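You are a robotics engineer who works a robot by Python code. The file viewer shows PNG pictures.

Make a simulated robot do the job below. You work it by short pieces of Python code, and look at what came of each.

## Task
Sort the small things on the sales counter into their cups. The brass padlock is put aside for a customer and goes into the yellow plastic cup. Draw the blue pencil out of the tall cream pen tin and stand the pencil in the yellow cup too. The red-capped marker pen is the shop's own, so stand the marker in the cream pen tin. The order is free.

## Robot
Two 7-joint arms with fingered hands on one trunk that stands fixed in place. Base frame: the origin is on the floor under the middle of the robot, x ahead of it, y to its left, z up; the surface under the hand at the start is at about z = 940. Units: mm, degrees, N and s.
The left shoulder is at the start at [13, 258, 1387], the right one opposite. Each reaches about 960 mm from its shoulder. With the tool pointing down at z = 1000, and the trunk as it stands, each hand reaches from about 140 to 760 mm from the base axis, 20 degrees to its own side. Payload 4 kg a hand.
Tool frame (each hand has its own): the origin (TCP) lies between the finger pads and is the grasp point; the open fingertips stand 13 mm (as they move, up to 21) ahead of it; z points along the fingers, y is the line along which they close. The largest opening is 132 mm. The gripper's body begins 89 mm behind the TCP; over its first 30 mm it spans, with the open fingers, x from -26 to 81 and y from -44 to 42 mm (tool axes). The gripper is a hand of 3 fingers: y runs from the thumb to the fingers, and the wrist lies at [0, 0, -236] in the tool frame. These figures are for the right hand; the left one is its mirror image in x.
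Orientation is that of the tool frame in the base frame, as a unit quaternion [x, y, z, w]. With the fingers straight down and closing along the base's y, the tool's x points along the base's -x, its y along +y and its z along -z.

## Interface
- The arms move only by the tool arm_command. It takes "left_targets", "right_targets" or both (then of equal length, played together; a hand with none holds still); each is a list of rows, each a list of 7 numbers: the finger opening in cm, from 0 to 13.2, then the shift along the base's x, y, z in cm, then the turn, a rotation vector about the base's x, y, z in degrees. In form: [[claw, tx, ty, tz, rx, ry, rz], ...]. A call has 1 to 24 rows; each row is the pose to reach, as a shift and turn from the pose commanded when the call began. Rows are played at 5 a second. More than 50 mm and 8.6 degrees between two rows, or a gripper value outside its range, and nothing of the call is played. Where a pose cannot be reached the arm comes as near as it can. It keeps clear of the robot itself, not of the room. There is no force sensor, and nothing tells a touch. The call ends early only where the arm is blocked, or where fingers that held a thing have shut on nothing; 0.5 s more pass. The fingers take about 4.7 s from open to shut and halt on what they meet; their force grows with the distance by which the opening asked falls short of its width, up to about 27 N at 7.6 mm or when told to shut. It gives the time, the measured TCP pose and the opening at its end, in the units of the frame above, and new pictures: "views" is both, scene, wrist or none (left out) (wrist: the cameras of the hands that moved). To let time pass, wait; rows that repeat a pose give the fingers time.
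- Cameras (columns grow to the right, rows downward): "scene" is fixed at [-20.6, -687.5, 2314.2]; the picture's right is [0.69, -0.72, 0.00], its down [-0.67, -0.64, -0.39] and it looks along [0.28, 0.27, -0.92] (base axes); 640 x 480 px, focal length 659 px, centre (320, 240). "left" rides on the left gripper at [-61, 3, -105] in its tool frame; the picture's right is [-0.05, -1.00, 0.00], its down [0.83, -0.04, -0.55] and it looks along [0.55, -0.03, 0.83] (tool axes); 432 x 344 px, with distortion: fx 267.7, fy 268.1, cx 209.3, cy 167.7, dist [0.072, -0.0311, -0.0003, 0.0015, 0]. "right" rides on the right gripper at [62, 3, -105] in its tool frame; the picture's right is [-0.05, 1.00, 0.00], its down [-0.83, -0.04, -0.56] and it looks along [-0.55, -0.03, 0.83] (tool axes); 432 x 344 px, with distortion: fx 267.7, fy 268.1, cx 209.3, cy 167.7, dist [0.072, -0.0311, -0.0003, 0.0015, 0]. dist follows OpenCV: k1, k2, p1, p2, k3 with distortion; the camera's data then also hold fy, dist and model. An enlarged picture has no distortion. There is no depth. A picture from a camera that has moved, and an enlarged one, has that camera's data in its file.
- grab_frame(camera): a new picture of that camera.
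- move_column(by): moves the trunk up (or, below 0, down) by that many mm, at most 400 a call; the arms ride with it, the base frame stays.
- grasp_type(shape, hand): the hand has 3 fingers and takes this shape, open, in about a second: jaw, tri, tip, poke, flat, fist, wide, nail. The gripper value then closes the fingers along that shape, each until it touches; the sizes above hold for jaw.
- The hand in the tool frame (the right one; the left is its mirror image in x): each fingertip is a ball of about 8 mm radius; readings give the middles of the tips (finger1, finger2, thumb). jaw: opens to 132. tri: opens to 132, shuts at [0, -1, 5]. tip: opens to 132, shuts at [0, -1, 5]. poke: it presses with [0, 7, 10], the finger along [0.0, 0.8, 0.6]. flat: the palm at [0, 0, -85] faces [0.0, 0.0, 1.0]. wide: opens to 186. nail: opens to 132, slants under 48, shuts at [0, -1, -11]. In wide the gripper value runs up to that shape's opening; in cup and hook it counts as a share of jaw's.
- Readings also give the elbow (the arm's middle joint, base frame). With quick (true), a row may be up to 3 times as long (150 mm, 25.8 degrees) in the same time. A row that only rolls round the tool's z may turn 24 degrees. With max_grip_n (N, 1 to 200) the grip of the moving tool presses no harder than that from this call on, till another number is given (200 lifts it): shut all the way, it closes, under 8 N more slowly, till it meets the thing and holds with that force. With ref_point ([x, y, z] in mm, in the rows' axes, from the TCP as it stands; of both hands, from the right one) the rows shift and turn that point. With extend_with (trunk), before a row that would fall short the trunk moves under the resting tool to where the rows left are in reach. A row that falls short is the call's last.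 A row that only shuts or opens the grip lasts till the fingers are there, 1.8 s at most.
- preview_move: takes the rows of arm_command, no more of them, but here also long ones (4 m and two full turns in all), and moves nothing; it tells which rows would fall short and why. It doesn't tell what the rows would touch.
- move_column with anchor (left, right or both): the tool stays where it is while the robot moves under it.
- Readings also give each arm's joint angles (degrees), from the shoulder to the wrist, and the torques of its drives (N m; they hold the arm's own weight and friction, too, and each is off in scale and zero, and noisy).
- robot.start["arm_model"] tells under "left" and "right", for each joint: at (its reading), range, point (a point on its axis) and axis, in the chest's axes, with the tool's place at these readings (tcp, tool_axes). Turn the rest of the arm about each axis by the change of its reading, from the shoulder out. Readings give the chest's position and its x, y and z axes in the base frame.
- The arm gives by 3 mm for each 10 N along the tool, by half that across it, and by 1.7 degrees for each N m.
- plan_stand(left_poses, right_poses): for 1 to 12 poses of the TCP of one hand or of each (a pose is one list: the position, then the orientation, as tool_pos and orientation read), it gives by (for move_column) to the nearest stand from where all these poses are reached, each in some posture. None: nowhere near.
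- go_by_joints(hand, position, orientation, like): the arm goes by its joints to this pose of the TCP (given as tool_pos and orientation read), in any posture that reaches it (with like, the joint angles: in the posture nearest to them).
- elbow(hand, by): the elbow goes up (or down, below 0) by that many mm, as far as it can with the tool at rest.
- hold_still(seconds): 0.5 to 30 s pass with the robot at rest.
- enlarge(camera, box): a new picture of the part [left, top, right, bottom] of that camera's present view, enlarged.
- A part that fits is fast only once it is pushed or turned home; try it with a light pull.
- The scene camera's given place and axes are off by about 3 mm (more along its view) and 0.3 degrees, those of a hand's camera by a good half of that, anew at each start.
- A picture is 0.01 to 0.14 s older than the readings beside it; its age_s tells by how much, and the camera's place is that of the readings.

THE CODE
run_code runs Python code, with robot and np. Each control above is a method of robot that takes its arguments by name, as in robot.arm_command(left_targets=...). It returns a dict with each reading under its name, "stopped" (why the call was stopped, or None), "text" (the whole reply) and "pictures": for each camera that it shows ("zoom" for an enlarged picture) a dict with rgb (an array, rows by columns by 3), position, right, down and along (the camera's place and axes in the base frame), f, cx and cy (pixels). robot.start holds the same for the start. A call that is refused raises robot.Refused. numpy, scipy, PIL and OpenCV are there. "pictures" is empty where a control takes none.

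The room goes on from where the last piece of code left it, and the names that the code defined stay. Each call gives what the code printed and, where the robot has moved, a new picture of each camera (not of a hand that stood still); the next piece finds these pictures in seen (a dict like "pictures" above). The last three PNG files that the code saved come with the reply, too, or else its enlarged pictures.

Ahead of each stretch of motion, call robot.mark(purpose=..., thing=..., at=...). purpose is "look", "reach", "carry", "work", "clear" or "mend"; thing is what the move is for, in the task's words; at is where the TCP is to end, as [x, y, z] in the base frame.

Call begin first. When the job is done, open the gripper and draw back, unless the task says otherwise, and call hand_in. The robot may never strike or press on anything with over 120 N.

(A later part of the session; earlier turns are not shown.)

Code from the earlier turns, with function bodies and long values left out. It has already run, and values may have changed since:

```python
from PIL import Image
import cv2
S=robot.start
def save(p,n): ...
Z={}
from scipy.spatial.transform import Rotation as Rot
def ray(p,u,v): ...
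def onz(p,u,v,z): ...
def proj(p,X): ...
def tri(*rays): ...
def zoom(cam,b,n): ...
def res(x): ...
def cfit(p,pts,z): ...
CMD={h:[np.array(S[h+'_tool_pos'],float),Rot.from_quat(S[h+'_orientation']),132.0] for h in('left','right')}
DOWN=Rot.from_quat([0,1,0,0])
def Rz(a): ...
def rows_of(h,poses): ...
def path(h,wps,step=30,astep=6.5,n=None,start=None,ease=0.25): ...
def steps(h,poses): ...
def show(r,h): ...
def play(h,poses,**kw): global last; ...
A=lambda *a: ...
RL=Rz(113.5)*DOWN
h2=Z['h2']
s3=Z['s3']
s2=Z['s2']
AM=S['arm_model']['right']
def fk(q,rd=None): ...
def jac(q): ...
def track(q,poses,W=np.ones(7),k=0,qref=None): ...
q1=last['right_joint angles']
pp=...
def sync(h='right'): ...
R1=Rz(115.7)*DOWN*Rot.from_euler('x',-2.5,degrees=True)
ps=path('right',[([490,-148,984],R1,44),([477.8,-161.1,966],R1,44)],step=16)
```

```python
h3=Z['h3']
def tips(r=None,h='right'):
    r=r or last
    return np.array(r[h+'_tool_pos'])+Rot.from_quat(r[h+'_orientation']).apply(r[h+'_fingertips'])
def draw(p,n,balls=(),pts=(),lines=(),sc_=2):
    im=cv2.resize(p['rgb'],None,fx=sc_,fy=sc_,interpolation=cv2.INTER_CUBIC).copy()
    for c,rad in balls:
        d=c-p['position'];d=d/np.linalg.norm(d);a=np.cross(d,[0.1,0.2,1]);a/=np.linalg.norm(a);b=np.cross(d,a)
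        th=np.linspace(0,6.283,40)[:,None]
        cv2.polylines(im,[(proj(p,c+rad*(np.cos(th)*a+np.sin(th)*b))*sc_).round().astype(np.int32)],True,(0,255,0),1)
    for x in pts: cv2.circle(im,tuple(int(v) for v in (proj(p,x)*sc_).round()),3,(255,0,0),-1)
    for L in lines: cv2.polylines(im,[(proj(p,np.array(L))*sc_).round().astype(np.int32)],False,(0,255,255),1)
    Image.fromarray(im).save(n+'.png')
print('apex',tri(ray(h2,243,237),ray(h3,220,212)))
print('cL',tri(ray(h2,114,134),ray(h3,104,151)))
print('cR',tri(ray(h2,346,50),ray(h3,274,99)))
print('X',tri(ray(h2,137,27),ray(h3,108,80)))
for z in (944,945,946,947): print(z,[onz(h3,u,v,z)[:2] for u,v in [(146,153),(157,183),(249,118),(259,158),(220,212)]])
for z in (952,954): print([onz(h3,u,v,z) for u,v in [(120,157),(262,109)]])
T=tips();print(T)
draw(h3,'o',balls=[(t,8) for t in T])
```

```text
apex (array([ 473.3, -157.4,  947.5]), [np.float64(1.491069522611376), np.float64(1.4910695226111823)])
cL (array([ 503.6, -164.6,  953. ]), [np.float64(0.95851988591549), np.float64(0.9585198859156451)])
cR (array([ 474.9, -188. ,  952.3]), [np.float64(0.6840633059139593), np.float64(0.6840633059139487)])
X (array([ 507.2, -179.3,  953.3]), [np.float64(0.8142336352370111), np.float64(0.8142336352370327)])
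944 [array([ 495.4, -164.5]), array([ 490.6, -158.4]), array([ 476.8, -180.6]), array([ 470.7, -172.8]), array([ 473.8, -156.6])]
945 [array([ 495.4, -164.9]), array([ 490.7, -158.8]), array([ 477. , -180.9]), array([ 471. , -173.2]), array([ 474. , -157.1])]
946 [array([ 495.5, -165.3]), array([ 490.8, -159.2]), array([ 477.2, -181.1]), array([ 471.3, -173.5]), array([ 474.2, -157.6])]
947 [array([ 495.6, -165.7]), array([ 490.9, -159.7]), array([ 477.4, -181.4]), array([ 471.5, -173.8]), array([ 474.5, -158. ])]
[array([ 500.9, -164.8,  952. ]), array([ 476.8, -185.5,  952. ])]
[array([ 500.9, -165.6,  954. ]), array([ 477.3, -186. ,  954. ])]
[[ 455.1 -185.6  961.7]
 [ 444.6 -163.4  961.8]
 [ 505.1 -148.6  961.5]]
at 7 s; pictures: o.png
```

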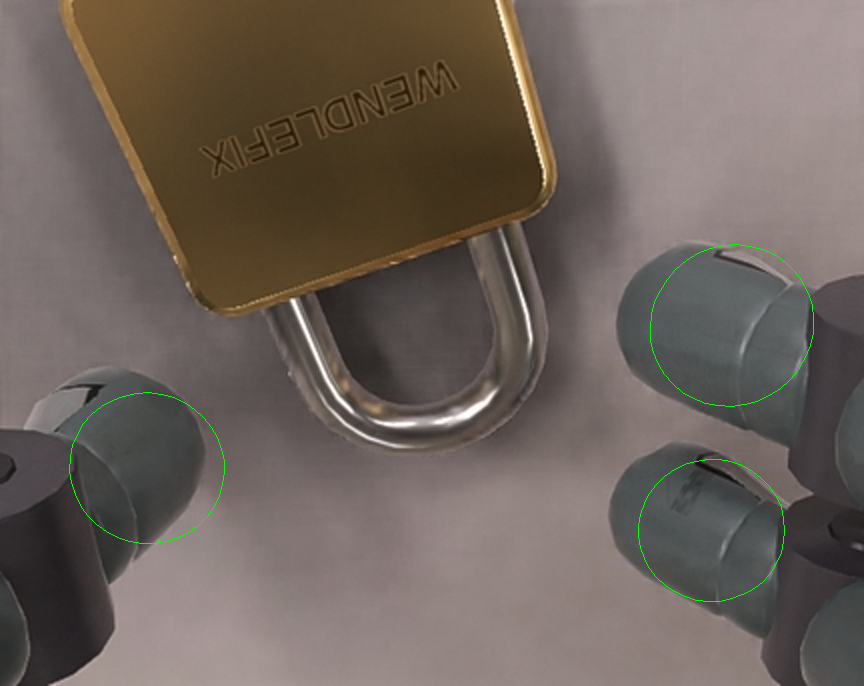

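```python
def cor(p):
    q=dict(p); q['position']=p['position']+2.6*p['right']+1.5*p['down']; return q
c=cor(h3)
La,Lb,Ra,Rb=[onz(c,u,v,946.5) for u,v in [(146,153),(157,183),(249,118),(259,158)]]
e=(onz(c,120,157,953)+onz(c,262,109,953))/2
t=A(np.cos(np.radians(41)),np.sin(np.radians(41)),0); s_=A(-t[1],t[0],0)
mid=t*(t@(La+Lb+Ra+Rb)/4)+s_*(s_@e+10.0); mid[2]=947.5
R1=Rz(115.5)*DOWN*Rot.from_euler('x',-1.6,degrees=True)
G=mid-R1.apply([6.3,-0.3,4.8]); print(mid,G)
sync()
r=play('right',[[G+A(0,0,8),R1,44],[G+A(0,0,2.5),R1,41],[G,R1,38],[G,R1,34]],max_grip_n=7)
r=play('right',[[G,R1,20]],max_grip_n=7)
zoom('right',[110,40,310,200],'h4')
print(tips())
```

```text
[ 479.2 -167.6  947.5] [ 476.3 -162.   952.3]
stopped: None t 8.8
  tool_pos [476.9, -161.9, 953.2]
  orientation [0.847, -0.531, -0.009, 0.01]
  opening 32.7
  fingertips [[12.0, 24.2, 4.8], [-11.5, 22.9, 5.1], [0.5, -23.8, 2.9]]
  joint angles [46.9, 37.0, -58.6, 89.9, -122.9, 92.6, 17.2]
  joint torques [19.54, 3.45, 7.9, 2.15, 0.45, -0.02, 0.11]
  elbow [233.2, -440.7, 1199.4]
stopped: None t 9.8
  tool_pos [478.0, -161.2, 954.6]
  orientation [0.847, -0.532, -0.007, 0.008]
  opening 25.3
  fingertips [[11.6, 20.6, 5.1], [-12.3, 14.9, 2.5], [-0.1, -18.9, 4.0]]
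  joint angles [47.0, 36.9, -58.6, 89.9, -123.0, 92.5, 17.2]
  joint torques [18.11, 3.26, 7.01, 1.88, 0.6, 0.49, 0.1]
  elbow [234.3, -439.5, 1201.2]
h4 (343, 432, 3) 581.8
[[ 464.4 -180.6  949.9]
 [ 459.2 -156.6  952.5]
 [ 494.9 -152.9  950.2]]
at 10 s; pictures: scene, right, h4.png
```

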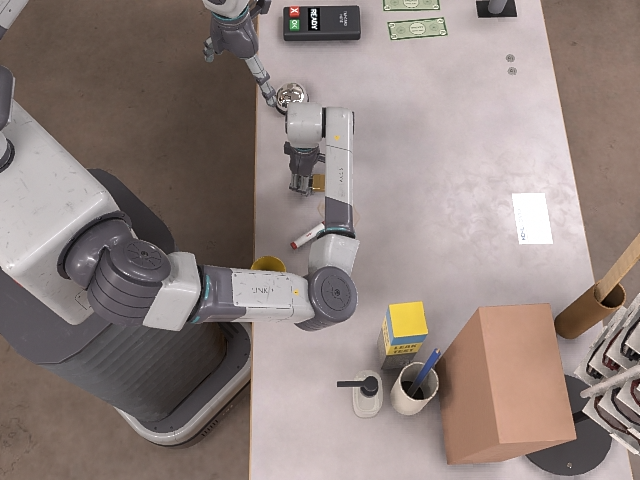

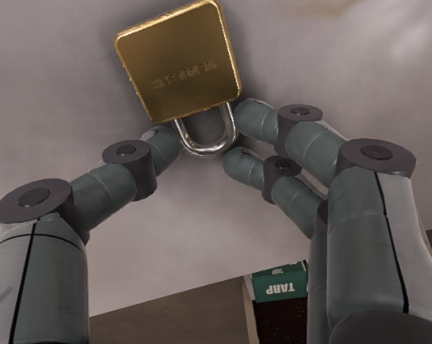

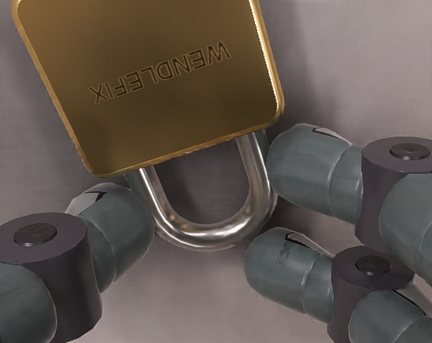

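```python
zoom('right',[150,85,270,180],'h5')
zoom('scene',[280,160,344,208],'s5')
```

```text
h5 (343, 432, 3) 967.4
s5 (480, 640, 3) 6593.9
at 10 s; pictures: h5.png, s5.png
```

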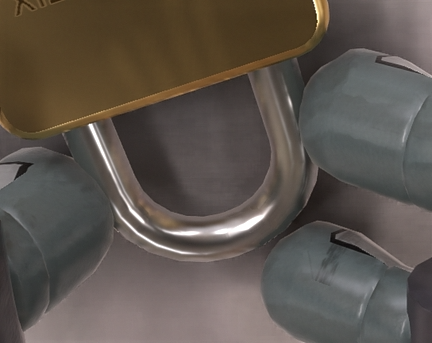

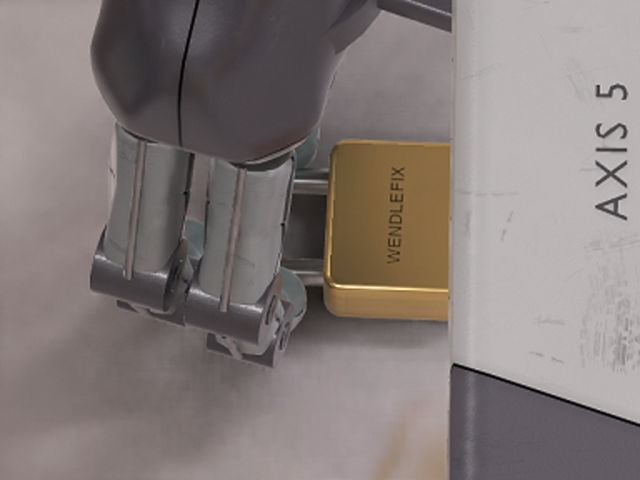

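```python
robot.mark(purpose='carry',thing='brass padlock',at=[240,-288,1040])
ps=path('right',[(G+A(0,0,20)-3*s_,R1,20),(G+A(0,0,45)-14*s_,R1,20)],step=8)
r=play('right',ps)
zoom('right',[110,40,310,200],'h6')
zoom('scene',[275,150,355,210],'s6')
print(tips())
```

```text
stopped: None t 11.7
  tool_pos [484.7, -172.1, 996.2]
  orientation [0.847, -0.532, -0.009, 0.011]
  opening 20.4
  fingertips [[12.0, 18.1, 4.8], [-12.0, 19.2, 5.7], [0.1, -19.8, 3.2]]
  joint angles [50.0, 38.4, -56.9, 91.5, -120.0, 96.7, 16.8]
  joint torques [21.99, 3.32, 10.09, 2.61, 0.81, 0.1, 0.07]
  elbow [236.2, -450.6, 1217.2]
h6 (343, 432, 3) 581.8
s6 (480, 640, 3) 5275.2
[[ 473.5 -190.8  991.9]
 [ 462.  -169.7  991.1]
 [ 502.5 -163.6  992.4]]
at 12 s; pictures: scene, right, h6.png, s6.png
```

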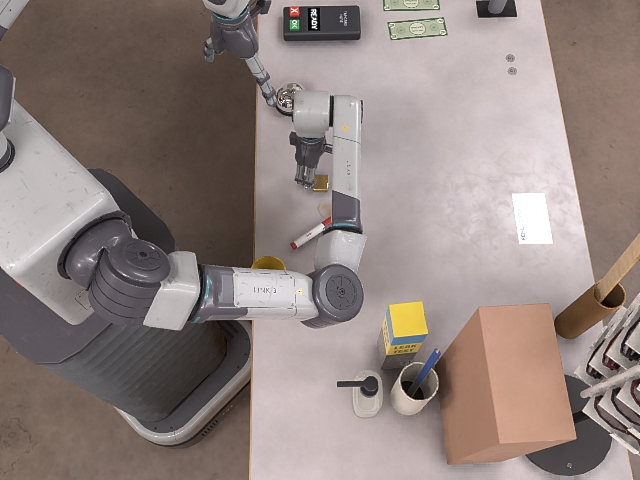

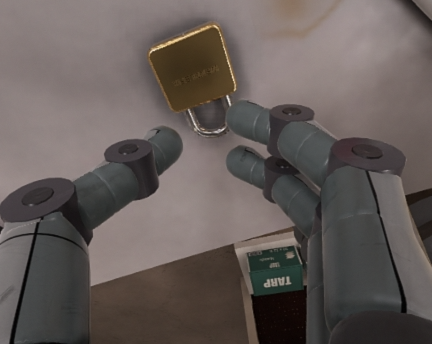

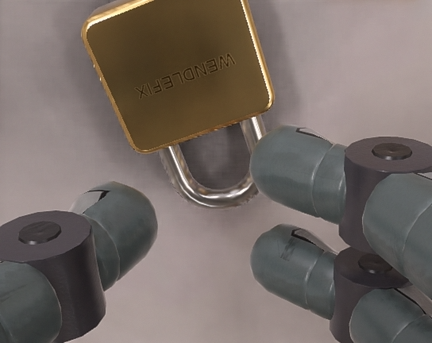

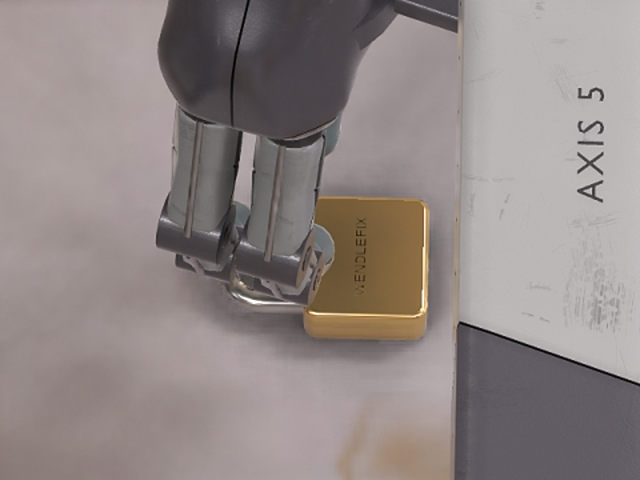

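```python
c=cor(seen['right'])
P=[onz(c,u,v,953.5) for u,v in [(150,60),(170,106),(221,31),(237,82),(156,48),(212,24),(180,111),(231,93)]]
print(np.array(P))
c6=cor(Z['h6'])
P6=np.array([onz(c6,u,v,953.5) for u,v in [(85,42),(131,142),(249,2),(274,92),(150,152),(258,116),(95,18),(148,1)]]);print(P6)
print([onz(Z['s6'],u,v,954) for u,v in [(312,312),(422,313),(430,205),(428,303),(330,197)]])
# obstacle model
def sd_box(X,c0,c1,c2,z0,z1):
    c0,c1,c2=map(np.array,(c0,c1,c2));u=c1-c0;v=c2-c0;lu=np.linalg.norm(u);u=u/lu;w=np.array([-u[1],u[0]]);lv=v@w
    if lv<0:w=-w;lv=-lv
    d=np.c_[np.abs((X[:,:2]-c0)@u-lu/2)-lu/2,np.abs((X[:,:2]-c0)@w-lv/2)-lv/2,np.abs(X[:,2]-(z0+z1)/2)-(z1-z0)/2]
    return np.linalg.norm(np.maximum(d,0),axis=1)+np.minimum(d.max(1),0)
def sd_cyl(X,c,r,z1):
    d=np.c_[np.linalg.norm(X[:,:2]-np.array(c),axis=1)-r,X[:,2]-z1]
    return np.linalg.norm(np.maximum(d,0),axis=1)+np.minimum(d.max(1),0)
OB=dict(carton=lambda X:sd_box(X,(272.5,-582),(310,-537),(317,-620),940,1209),
 box=lambda X:sd_box(X,(223,-803),(366,-656),(305,-879),940,1350),
 tin=lambda X:sd_cyl(X,(266.5,-660),35.2,1120),
 pump=lambda X:np.minimum(np.minimum(sd_cyl(X,(203,-600),17,1135),sd_cyl(X,(203,-600),48,1070)),sd_box(X,(156,-561),(199,-604),(164,-553),1100,1135)),
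 cup=lambda X:sd_cyl(X,(240,-288.3),36.6,1037),
 table=lambda X:sd_box(X,(-236,-715),(811,341),(240,-1187),800,940))
def seg(a,b,r,n=8): return np.c_[np.linspace(a,b,n),np.full(n,r)]
def hand_sph(p,R,o):
    w=o/2+8.5; L=[]
    for x,sg in((12,1),(-12,1),(0,-1)):
        L+=[seg(A(x,sg*w,5),A(x,sg*(w*0.85+20),-9),8.5,3),seg(A(x,sg*(w*0.85+20),-9),A(x,sg*(w*0.5+38),-38),11,4),seg(A(x,sg*(w*0.5+38),-38),A(x,sg*35,-85),12,4)]
    L+=[seg(A(0,-18,-112),A(0,18,-112),30,3),seg(A(0,0,-140),A(0,0,-190),38,3),seg(A(35,0,-140),A(66,3,-112),17,3)]
    L=np.vstack(L);L[:,:3]=p+R.apply(L[:,:3]);return L
def arm_sph(q):
    p,R,P,Ax=fk(q)
    f=(P[5]-P[4]);f/=np.linalg.norm(f)
    return np.vstack([seg(P[2],P[3],58),seg(P[3]-35*Ax[3],P[3]+35*Ax[3],52,3),seg(P[3],P[4],55),seg(P[4],P[5]-55*Ax[5],42,10),seg(P[5],P[6],52,3)])
def check(poses,q=None,every=1,k=0.013,skip=()):
    qs=track(q if q is not None else last['right_joint angles'],poses,k=k)
    for i,((p,R,o),qq) in enumerate(zip(poses,qs)):
        if i%every and i!=len(qs)-1: continue
        out=[]
        for L in(hand_sph(p,R,o),arm_sph(qq)):
            d=sorted((round(float((f(L[:,:3])-L[:,3]).min())),n) for n,f in OB.items() if n not in skip); out.append(d[:2])
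        print(i,np.round(p),np.round(qq).astype(int),'elb',np.round(fk(qq)[2][3]).astype(int),out)
    return qs[-1]
def Rh(az,pitch,roll=0):
    # fingers point to azimuth az, pitch below horizontal; roll 0 = camera on top
    return Rz(az)*Rot.from_euler('y',pitch,degrees=True)*Rot.from_matrix(np.array([[0,0,1],[0,-1,0],[1,0,0]]))*Rz(roll)
R2=Rz(131)*DOWN;G2=A(497,-189,954)
st=[G2,R2,30]
pp=path('right',[(G2+A(-5,-3,45),R2,30),([370,-240,1075],Rh(85,50,180),30),([255,-276,1078],Rh(47,14,180),30),([242,-286,1064],Rh(45,12,180),30)],start=st)
print(len(pp)); qe=check(pp,every=2)
print(robot.preview_move(right_targets=rows_of('right',[st]+pp[::2]+pp[-1:]))['text'])
```

```text
[[ 520.4 -188.2  953.5]
 [ 503.2 -168.6  953.5]
 [ 491.8 -214.6  953.5]
 [ 473.4 -195.5  953.5]
 [ 519.2 -194.9  953.5]
 [ 497.1 -215.7  953.5]
 [ 496.9 -167.9  953.5]
 [ 473.8 -188.7  953.5]]
[[ 521.  -188.   953.5]
 [ 502.7 -168.1  953.5]
 [ 487.9 -211.4  953.5]
 [ 473.1 -194.6  953.5]
 [ 497.1 -167.3  953.5]
 [ 474.2 -187.4  953.5]
 [ 520.3 -194.2  953.5]
 [ 509.9 -202.5  953.5]]
[array([ 474.7, -192.8,  954. ]), array([ 496.5, -216. ,  954. ]), array([ 523.7, -193.3,  954. ]), array([ 500., -215.,  954.]), array([ 505.4, -170.5,  954. ])]
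26
0 [ 497. -189.  958.] [  49   40  -60   87 -121   89   -2] elb [ 233 -454 1216] [[(5, 'table'), (176, 'cup')], [(51, 'carton'), (84, 'pump')]]
2 [ 495. -190.  982.] [  51   41  -60   90 -119   91   -1] elb [ 235 -460 1225] [[(28, 'table'), (174, 'cup')], [(49, 'carton'), (84, 'pump')]]
4 [ 489. -194. 1008.] [  52   43  -59   93 -116   93    1] elb [ 234 -468 1236] [[(54, 'table'), (167, 'cup')], [(45, 'carton'), (82, 'pump')]]
6 [ 472. -201. 1031.] [  51   47  -56   96 -110   94    5] elb [ 219 -487 1242] [[(76, 'table'), (151, 'cup')], [(36, 'carton'), (67, 'pump')]]
8 [ 446. -212. 1051.] [  46   54  -51   99 -100   90   13] elb [ 185 -516 1247] [[(94, 'table'), (130, 'cup')], [(21, 'carton'), (44, 'pump')]]
10 [ 415. -223. 1065.] [ 37  63 -45 105 -88  80  19] elb [ 134 -550 1262] [[(101, 'cup'), (107, 'table')], [(20, 'carton'), (49, 'pump')]]
12 [ 385. -235. 1073.] [ 24  76 -40 111 -74  64  20] elb [  77 -581 1304] [[(72, 'cup'), (114, 'table')], [(29, 'carton'), (85, 'pump')]]
14 [ 358. -244. 1076.] [ 10  92 -40 119 -54  42   8] elb [  39 -597 1384] [[(49, 'cup'), (115, 'table')], [(31, 'carton'), (112, 'pump')]]
16 [ 331. -251. 1077.] [ 17 104 -65 130 -16  23 -30] elb [  11 -593 1444] [[(31, 'cup'), (110, 'carton')], [(67, 'carton'), (80, 'pump')]]
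18 [ 304. -258. 1077.] [  43  108 -101  140   16   20  -68] elb [ -42 -589 1441] [[(22, 'cup'), (113, 'table')], [(78, 'pump'), (92, 'cup')]]
20 [ 277. -267. 1078.] [  56  112 -123  143   33   26  -90] elb [ -82 -581 1435] [[(19, 'cup'), (95, 'table')], [(64, 'pump'), (86, 'cup')]]
22 [ 257. -275. 1078.] [  57  114 -131  143   38   33  -97] elb [ -96 -576 1436] [[(20, 'cup'), (85, 'table')], [(74, 'pump'), (94, 'cup')]]
24 [ 244. -284. 1067.] [  57  113 -135  141   39   38 -101] elb [ -93 -578 1432] [[(9, 'cup'), (69, 'table')], [(81, 'pump'), (99, 'cup')]]
25 [ 242. -286. 1064.] [  57  113 -135  141   40   39 -102] elb [ -92 -578 1431] [[(6, 'cup'), (66, 'table')], [(82, 'pump'), (100, 'cup')]]
every row is in reach
right fingertips at the last pose, as now bent (base frame): [[231.0, -271.0, 1050.0], [234.0, -268.0, 1074.0], [258.0, -296.0, 1063.0]]
at 12 s; pictures: scene
```

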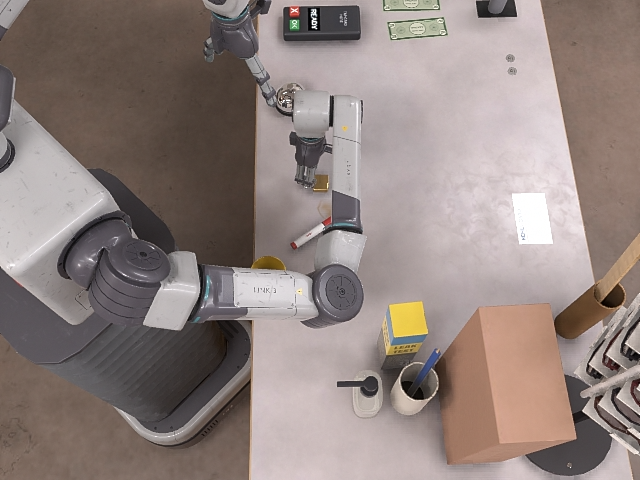

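```python
R2=Rz(132.5)*DOWN*Rot.from_euler('x',-1.4,degrees=True);G2=A(497.0,-191.3,954.0)
robot.mark(purpose='mend',thing='brass padlock',at=list(G2))
sync()
ps=path('right',[(G2+A(-1,2,20),R2,54),(G2,R2,54)],n=10)
for i,q in enumerate(ps): q[2]=min(54,20+8*(i+1))
r=play('right',ps,max_grip_n=16)
print(tips())
zoom('right',[110,40,310,220],'h7')
r=play('right',[[G2,R2,28]],max_grip_n=16)
zoom('right',[110,40,310,220],'h8')
print(tips())
```

```text
stopped: None t 14.2
  tool_pos [496.7, -191.9, 955.1]
  orientation [0.915, -0.404, -0.004, 0.01]
  opening 53.6
  fingertips [[12.4, 35.3, 5.0], [-12.3, 35.7, 5.4], [-0.6, -35.7, 3.7]]
  joint angles [49.4, 39.4, -60.2, 86.9, -120.7, 90.3, -2.9]
  joint torques [21.12, 4.09, 9.72, 2.53, 0.78, 0.12, 0.12]
  elbow [236.7, -452.5, 1215.6]
[[ 478.9 -224.9  950.9]
 [ 462.  -206.9  950.5]
 [ 522.6 -167.5  950.6]]
h7 (343, 432, 3) 516.8
stopped: None t 15.4
  tool_pos [496.5, -192.2, 954.6]
  orientation [0.915, -0.404, -0.005, 0.01]
  opening 37.7
  fingertips [[12.0, 26.1, 4.9], [-11.5, 26.2, 4.8], [0.5, -25.6, 2.4]]
  joint angles [49.4, 39.4, -60.2, 86.9, -120.7, 90.4, -2.9]
  joint torques [22.65, 2.9, 10.2, 2.61, 0.8, 0.1, 0.13]
  elbow [236.7, -452.5, 1215.6]
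h8 (343, 432, 3) 516.8
[[ 485.2 -218.7  950.3]
 [ 469.3 -201.4  950.4]
 [ 515.7 -175.4  951.6]]
at 15 s; pictures: scene, right, h7.png, h8.png
```

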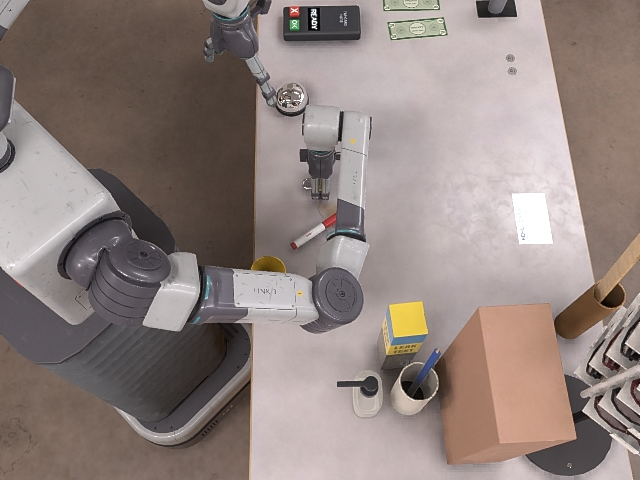

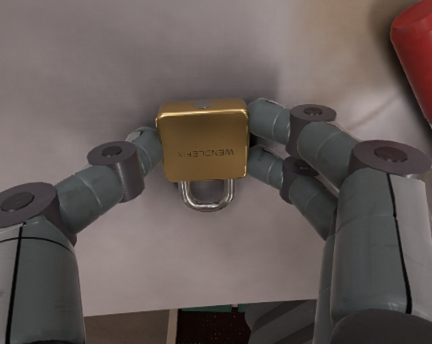

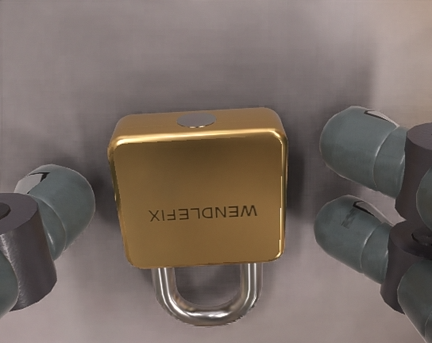

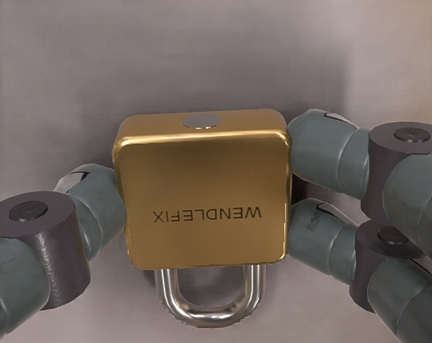

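```python
V={}
V['a']=[(G2+A(-5,0,45),R2,28),([400,-205,1070],Rh(85,85,180),28),([290,-245,1090],Rh(55,52,180),28),([250,-279,1082],Rh(52,18,180),28),([243,-285,1064],Rh(52,14,180),28)]
V['b']=[(G2+A(-5,0,45),R2,28),([400,-205,1080],Rh(90,85,180),28),([290,-245,1100],Rh(62,52,180),28),([248,-279,1084],Rh(60,18,180),28),([242,-285,1064],Rh(60,14,180),28)]
for k,w in V.items():
    pp=path('right',w);print(k,steps('right',pp)); qe=check(pp,every=3)
    print(robot.preview_move(right_targets=rows_of('right',pp[::2]+pp[-1:]))['text'])
    for sg in (1,-1):
        print('next',sg)
        p2=path('right',[([235,-310,1150],Rh(52,16,sg*160),45),([240,-450,1260],Rh(28,18,sg*90),40),([245,-610,1230],Rh(0,18,sg*15),36),([300,-652,1160],Rh(-7,18,0),36)],start=pp[-1])
        check(p2,q=qe,every=5)
```

```text
41, 'cup'), (130, 'table')], [(120, 'carton'), (149, 'cup')]]
21 [ 271. -259. 1089.] [  67  119 -121  142  -40   15   -9] elb [-120 -568 1429] [[(31, 'cup'), (128, 'table')], [(98, 'pump'), (123, 'cup')]]
24 [ 255. -275. 1084.] [  91  131 -148  135  -28   31  -35] elb [-197 -524 1361] [[(25, 'cup'), (103, 'pump')], [(67, 'pump'), (108, 'cup')]]
27 [ 244. -284. 1068.] [  97  134 -156  130  -24   39  -44] elb [-210 -509 1333] [[(9, 'cup'), (75, 'table')], [(56, 'pump'), (101, 'cup')]]
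28 [ 243. -285. 1064.] [  98  134 -157  129  -23   39  -46] elb [-209 -508 1330] [[(6, 'cup'), (70, 'table')], [(55, 'pump'), (100, 'cup')]]
every row is in reach
right fingertips at the last pose, as now bent (base frame): [[224.0, -268.0, 1051.0], [228.0, -263.0, 1075.0], [266.0, -299.0, 1064.0]]
next 1
0 [ 243. -286. 1067.] [  97  135 -156  129  -23   40  -46] elb [-210 -508 1333] [[(9, 'cup'), (73, 'table')], [(55, 'pump'), (103, 'cup')]]
5 [ 236. -301. 1130.] [  89  140 -141  135  -26   44  -49] elb [-234 -491 1372] [[(63, 'cup'), (84, 'pump')], [(61, 'pump'), (148, 'carton')]]
10 [ 236. -351. 1205.] [  86  152 -123  140  -31   49  -60] elb [-274 -440 1392] [[(88, 'pump'), (126, 'carton')], [(106, 'pump'), (147, 'carton')]]
15 [ 239. -421. 1254.] [  95  161 -113  138  -35   51  -77] elb [-297 -393 1354] [[(108, 'carton'), (122, 'pump')], [(145, 'pump'), (168, 'carton')]]
20 [ 241. -491. 1258.] [ 105  163 -110  130  -40   53  -98] elb [-289 -387 1300] [[(60, 'carton'), (85, 'pump')], [(141, 'pump'), (167, 'carton')]]
25 [ 243. -564. 1246.] [ 113  165 -109  125  -52   49 -124] elb [-276 -377 1254] [[(24, 'carton'), (70, 'pump')], [(137, 'pump'), (169, 'carton')]]
30 [ 255. -625. 1215.] [ 120  163 -111  119  -62   43 -143] elb [-256 -384 1223] [[(13, 'carton'), (66, 'box')], [(113, 'pump'), (150, 'carton')]]
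35 [ 298. -651. 1163.] [ 125  158 -120  113  -68   35 -152] elb [-228 -408 1201] [[(-5, 'carton'), (19, 'box')], [(54, 'pump'), (94, 'tin')]]
36 [ 300. -652. 1160.] [ 125  158 -120  112  -68   34 -153] elb [-227 -409 1201] [[(-6, 'carton'), (17, 'box')], [(51, 'pump'), (91, 'tin')]]
next -1
0 [ 243. -286. 1067.] [  97  134 -156  129  -23   39  -45] elb [-209 -509 1334] [[(9, 'cup'), (73, 'table')], [(55, 'pump'), (102, 'cup')]]
5 [ 237. -300. 1124.] [  82  136 -140  137  -18   40  -31] elb [-215 -509 1398] [[(70, 'cup'), (84, 'pump')], [(60, 'pump'), (149, 'carton')]]
10 [ 235. -338. 1190.] [  69  142 -124  142   -6   46   -9] elb [-227 -486 1465] [[(100, 'pump'), (128, 'cup')], [(86, 'pump'), (141, 'carton')]]
15 [ 238. -394. 1241.] [  58  152 -114  146   10   47   16] elb [-236 -441 1530] [[(117, 'pump'), (126, 'carton')], [(122, 'pump'), (158, 'carton')]]
20 [ 240. -452. 1260.] [  49  156 -106  145   23   47   39] elb [-217 -420 1579] [[(105, 'carton'), (108, 'pump')], [(144, 'pump'), (167, 'carton')]]
25 [ 241. -508. 1256.] [  44  155 -104  142   36   47   58] elb [-194 -427 1598] [[(70, 'carton'), (92, 'pump')], [(143, 'pump'), (168, 'carton')]]
30 [ 243. -566. 1245.] [  42  153 -104  141   53   43   79] elb [-185 -436 1600] [[(37, 'carton'), (89, 'pump')], [(136, 'pump'), (169, 'carton')]]
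35 [ 250. -619. 1222.] [  45  149 -104  138   68   37   92] elb [-183 -460 1578] [[(14, 'carton'), (73, 'box')], [(119, 'pump'), (157, 'carton')]]
40 [ 294. -648. 1167.] [  55  137 -104  133   88   28   85] elb [-174 -512 1515] [[(-5, 'carton'), (23, 'box')], [(59, 'pump'), (100, 'tin')]]
42 [ 300. -652. 1160.] [  55  135 -104  133   91   28   83] elb [-170 -518 1508] [[(-6, 'carton'), (17, 'box')], [(51, 'pump'), (91, 'tin')]]
b (28, np.float64(19.365049485158888), np.float64(8.330686460705753))
0 [ 497. -191.  958.] [  50   39  -61   86 -120   90   -3] elb [ 236 -451 1218] [[(4, 'table'), (177, 'cup')], [(51, 'carton'), (88, 'pump')]]
3 [ 493. -191.  994.] [  53   41  -60   90 -118   93   -2] elb [ 240 -459 1232] [[(40, 'table'), (173, 'cup')], [(49, 'carton'), (90, 'pump')]]
6 [ 471. -193. 1036.] [  54   44  -58   97 -114   97   10] elb [ 233 -476 1244] [[(82, 'table'), (156, 'cup')], [(43, 'carton'), (82, 'pump')]]
9 [ 426. -200. 1069.] [  50   51  -54  108 -110   98   37] elb [ 203 -506 1252] [[(115, 'table'), (123, 'cup')], [(42, 'carton'), (57, 'pump')]]
12 [ 379. -210. 1086.] [  44   61  -49  119 -104   91   55] elb [ 155 -544 1270] [[(89, 'cup'), (131, 'table')], [(52, 'carton'), (53, 'pump')]]
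15 [ 326. -228. 1097.] [ 28  88 -42 132 -91  59  60] elb [  50 -596 1369] [[(61, 'cup'), (138, 'table')], [(121, 'carton'), (155, 'pump')]]
18 [ 286. -247. 1100.] [ 31 113 -70 140 -57  20  23] elb [ -30 -581 1485] [[(45, 'cup'), (140, 'table')], [(111, 'carton'), (133, 'pump')]]
21 [ 263. -265. 1095.] [  68  119 -123  139  -25   25  -31] elb [-124 -566 1427] [[(36, 'cup'), (121, 'pump')], [(78, 'pump'), (123, 'cup')]]
24 [ 248. -279. 1084.] [  81  122 -141  133  -13   37  -50] elb [-149 -556 1392] [[(26, 'cup'), (80, 'pump')], [(36, 'pump'), (109, 'cup')]]
27 [ 242. -285. 1064.] [  85  120 -149  128   -7   42  -58] elb [-143 -560 1375] [[(6, 'cup'), (70, 'table')], [(27, 'pump'), (101, 'cup')]]
every row is in reach
right fingertips at the last pose, as now bent (base frame): [[221.0, -271.0, 1051.0], [224.0, -266.0, 1075.0], [267.0, -296.0, 1064.0]]
next 1
0 [ 242. -286. 1067.] [  85  120 -148  129   -8   42  -58] elb [-145 -558 1378] [[(9, 'cup'), (71, 'pump')], [(27, 'pump'), (103, 'cup')]]
5 [ 236. -302. 1131.] [  78  133 -136  137  -13   42  -62] elb [-203 -519 1415] [[(64, 'cup'), (80, 'pump')], [(56, 'pump'), (142, 'carton')]]
10 [ 236. -352. 1206.] [  77  151 -122  143  -20   44  -71] elb [-266 -445 1439] [[(89, 'pump'), (127, 'cup')], [(113, 'pump'), (153, 'carton')]]
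15 [ 239. -422. 1255.] [  86  160 -113  140  -26   47  -86] elb [-296 -399 1399] [[(109, 'carton'), (121, 'pump')], [(145, 'pump'), (169, 'carton')]]
20 [ 241. -492. 1258.] [  97  161 -111  131  -33   49 -106] elb [-295 -393 1339] [[(60, 'carton'), (85, 'pump')], [(141, 'pump'), (167, 'carton')]]
25 [ 243. -564. 1245.] [ 107  163 -110  126  -45   45 -129] elb [-286 -383 1286] [[(24, 'carton'), (70, 'pump')], [(137, 'pump'), (169, 'carton')]]
30 [ 255. -625. 1214.] [ 115  162 -113  119  -56   39 -147] elb [-266 -392 1248] [[(13, 'carton'), (66, 'box')], [(112, 'pump'), (150, 'carton')]]
35 [ 298. -651. 1163.] [ 121  157 -121  113  -62   31 -155] elb [-236 -417 1220] [[(-5, 'carton'), (19, 'box')], [(54, 'pump'), (94, 'tin')]]
36 [ 300. -652. 1160.] [ 122  156 -122  113  -63   30 -156] elb [-235 -418 1219] [[(-6, 'carton'), (17, 'box')], [(51, 'pump'), (91, 'tin')]]
next -1
0 [ 242. -286. 1067.] [  84  120 -148  129   -7   42  -58] elb [-144 -559 1378] [[(8, 'cup'), (71, 'pump')], [(27, 'pump'), (103, 'cup')]]
5 [ 237. -297. 1114.] [  73  128 -135  137   -6   40  -45] elb [-174 -539 1424] [[(61, 'cup'), (76, 'pump')], [(46, 'pump'), (139, 'carton')]]
10 [ 235. -330. 1180.] [  61  139 -123  144    3   43  -24] elb [-203 -499 1490] [[(100, 'pump'), (118, 'cup')], [(86, 'pump'), (146, 'carton')]]
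15 [ 237. -385. 1234.] [  51  150 -113  148   18   47    3] elb [-212 -450 1556] [[(117, 'pump'), (129, 'carton')], [(119, 'pump'), (159, 'carton')]]
20 [ 240. -443. 1260.] [  43  156 -105  147   30   50   29] elb [-192 -422 1604] [[(110, 'carton'), (112, 'pump')], [(143, 'pump'), (168, 'carton')]]
25 [ 241. -499. 1257.] [  37  155 -102  143   40   51   50] elb [-168 -428 1621] [[(77, 'carton'), (94, 'pump')], [(144, 'pump'), (168, 'carton')]]
30 [ 242. -556. 1247.] [  36  153 -102  142   56   48   72] elb [-158 -437 1621] [[(39, 'carton'), (89, 'pump')], [(138, 'pump'), (169, 'carton')]]
35 [ 245. -612. 1229.] [  37  149 -101  140   71   44   89] elb [-156 -456 1607] [[(19, 'carton'), (80, 'pump')], [(127, 'pump'), (164, 'carton')]]
40 [ 289. -645. 1174.] [  45  137 -100  134   89   35   85] elb [-149 -512 1547] [[(-3, 'carton'), (29, 'box')], [(68, 'pump'), (109, 'tin')]]
43 [ 300. -652. 1160.] [  46  134 -100  133   94   34   84] elb [-143 -524 1532] [[(-6, 'carton'), (17, 'box')], [(51, 'pump'), (91, 'tin')]]
at 15 s; pictures: scene
```

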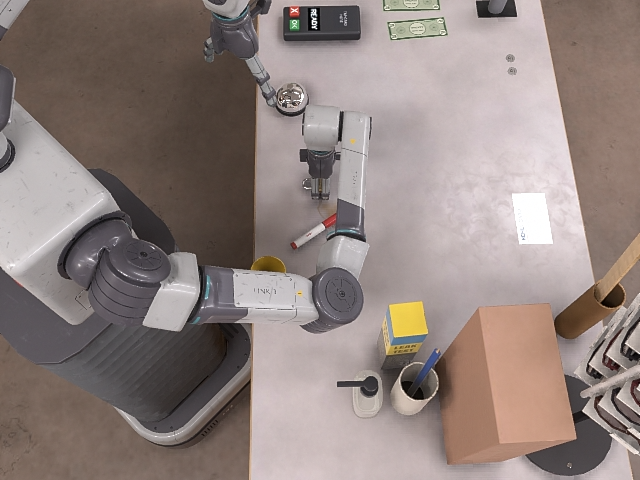

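```python
CUP=A(239.5,-288,1037)
Rc=Rh(51,15,180)
fw=A(np.cos(np.radians(51)),np.sin(np.radians(51)),0)
Pc=CUP+1.0*fw; Pc[2]=1072
pp=path('right',[(G2+A(-3,0,45),R2,28),([400,-205,1072],Rh(85,85,180),28),([290,-245,1095],Rh(55,52,180),28),([250,-277,1088],Rh(51,21,180),28),(Pc,Rc,28)],astep=6.0,ease=0.2)
print(steps('right',pp)); check(pp,every=4)
pv=robot.preview_move(right_targets=rows_of('right',pp[::2]+pp[-1:]));print(pv['text'])
if 'every row is in reach' in pv['text']:
    robot.mark(purpose='carry',thing='brass padlock',at=[240,-287,1061])
    r=play('right',pp)
    zoom('scene',[228,235,318,305],'s7')
    print(tips())
```

```text
(29, np.float64(17.49230510837385), np.float64(7.8042997948763615))
0 [ 497. -191.  959.] [  50   39  -61   86 -120   90   -3] elb [ 236 -451 1218] [[(4, 'table'), (177, 'cup')], [(51, 'carton'), (88, 'pump')]]
4 [ 490. -192. 1012.] [  54   42  -60   91 -116   95    0] elb [ 240 -463 1238] [[(58, 'table'), (171, 'cup')], [(47, 'carton'), (91, 'pump')]]
8 [ 447. -197. 1053.] [  51   48  -56  103 -112   98   29] elb [ 217 -492 1247] [[(99, 'table'), (138, 'cup')], [(41, 'carton'), (66, 'pump')]]
12 [ 392. -207. 1075.] [  45   58  -50  116 -107   94   57] elb [ 170 -532 1260] [[(96, 'cup'), (120, 'table')], [(46, 'pump'), (47, 'carton')]]
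16 [ 329. -227. 1090.] [ 28  86 -42 133 -95  60  69] elb [  54 -595 1362] [[(60, 'cup'), (132, 'table')], [(121, 'carton'), (149, 'pump')]]
20 [ 281. -251. 1095.] [ 38 115 -83 143 -58  12  23] elb [ -51 -579 1480] [[(40, 'cup'), (135, 'table')], [(121, 'pump'), (132, 'carton')]]
24 [ 254. -273. 1090.] [  88  131 -145  138  -32   28  -31] elb [-198 -524 1371] [[(31, 'cup'), (112, 'pump')], [(79, 'pump'), (114, 'cup')]]
28 [ 240. -287. 1072.] [  96  137 -155  130  -25   39  -43] elb [-219 -500 1336] [[(14, 'cup'), (80, 'table')], [(59, 'pump'), (108, 'cup')]]
every row is in reach
right fingertips at the last pose, as now bent (base frame): [[222.0, -270.0, 1059.0], [226.0, -265.0, 1083.0], [263.0, -302.0, 1072.0]]
stopped: None t 22.2
  tool_pos [241.0, -287.9, 1073.9]
  orientation [-0.343, 0.716, 0.262, 0.549]
  opening 37.6
  fingertips [[12.0, 26.1, 4.9], [-11.8, 25.4, 4.5], [0.5, -25.6, 2.4]]
  joint angles [77.9, 123.8, -146.5, 136.3, 3.4, 33.9, -68.7]
  joint torques [-4.08, 3.64, 4.95, 3.35, -0.59, 0.77, 0.15]
  elbow [-161.6, -552.1, 1401.5]
s7 (480, 640, 3) 4521.6
[[ 221.7 -270.3 1061. ]
 [ 225.9 -266.2 1084.1]
 [ 262.3 -302.3 1072.8]]
at 22 s; pictures: scene, right, s7.png
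```

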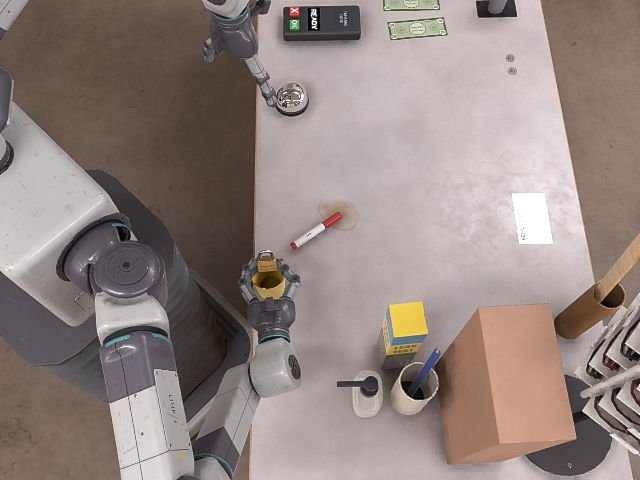

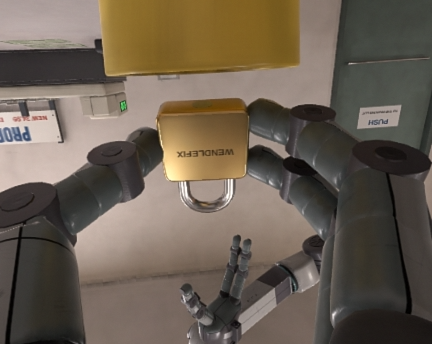

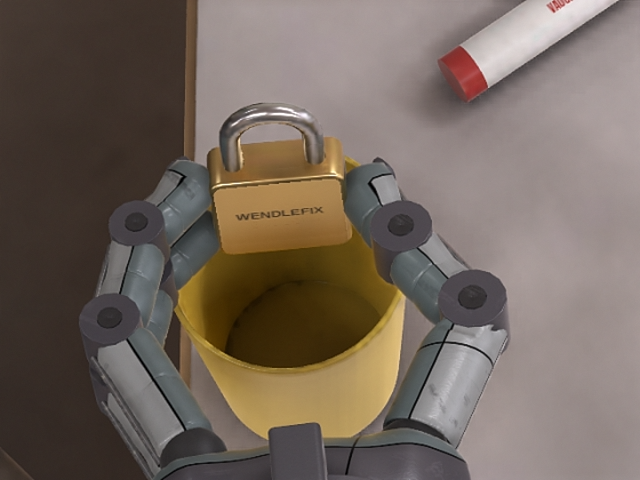

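```python
c=cor(seen['right'])
for uv in [(105,76),(300,66)]:
    o,d=ray(c,*uv); print(o,np.round(d,3).tolist(),np.degrees(np.arctan2(d[1],d[0])))
(o,d1),(o,d2)=ray(c,105,76),ray(c,300,66)
a1,a2=[np.arctan2(d[1],d[0]) for d in(d1,d2)]; D=36.6/np.sin(abs(a1-a2)/2); am=(a1+a2)/2
print('cup by hand cam',o[:2]+D*A(np.cos(am),np.sin(am)),[o[2]+d[2]/np.hypot(*d[:2])*np.sqrt(D*D-36.6**2) for d in(d1,d2)])
print('lock rear bottom edge',onz(Z['s7'],287,249,1057),'top centre',onz(Z['s7'],275,160,1090))
p=np.array(last['right_tool_pos']);R=Rot.from_quat(last['right_orientation'])
print(p+R.apply([[17.7,0,-1],[17.7,0,14.5],[-17.7,0,6.7],[-44,0,6.7]]))
```

```text
[ 162.7 -374.5 1042.4] [0.863, 0.506, -0.018] 30.379983230182408
[ 162.7 -374.5 1042.4] [0.379, 0.925, -0.017] 67.74003520935273
cup by hand cam [ 237.5 -288.1] [np.float64(1040.373893196971), np.float64(1040.5405974042847)]
lock rear bottom edge [ 238.3 -293.3 1057. ] top centre [ 248.3 -281.5 1090. ]
[[ 237.5 -292.3 1057.1]
 [ 246.9 -280.6 1053. ]
 [ 247.9 -279.3 1089.2]
 [ 252.2 -273.9 1114.6]]
at 22 s; pictures: none, as the robot has not moved
```

```python
sync()
P0=CMD['right'][0].copy(); Rr=CMD['right'][1]
P1=A(239.6,-287.2,1063.3)
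r=play('right',[[P0+(P1-P0)*f,Rr,28] for f in(0.35,0.75,1)])
robot.mark(purpose='clear',thing='brass padlock',at=list(P1))
r=play('right',[[P1,Rr,46]])
zoom('scene',[228,235,318,305],'s8')
```

```text
stopped: None t 23.3
  tool_pos [240.0, -286.4, 1061.5]
  orientation [-0.342, 0.716, 0.263, 0.549]
  opening 37.6
  fingertips [[12.0, 26.1, 4.9], [-11.8, 25.4, 4.5], [0.5, -25.6, 2.4]]
  joint angles [75.8, 120.8, -146.7, 136.0, 9.6, 33.9, -75.1]
  joint torques [-2.56, 3.1, 4.03, 3.06, -0.55, 0.77, 0.09]
  elbow [-146.7, -558.2, 1402.8]
stopped: None t 24.4
  tool_pos [240.4, -286.6, 1061.4]
  orientation [-0.342, 0.717, 0.261, 0.548]
  opening 45.8
  fingertips [[12.1, 29.7, 5.0], [-12.2, 30.3, 5.0], [-0.2, -31.3, 4.2]]
  joint angles [75.9, 120.8, -146.6, 136.0, 9.6, 33.8, -75.0]
  joint torques [-2.99, 3.19, 4.11, 2.78, -0.59, 0.64, 0.12]
  elbow [-146.7, -558.2, 1402.8]
s8 (480, 640, 3) 4521.6
at 24 s; pictures: scene, right, s8.png
```

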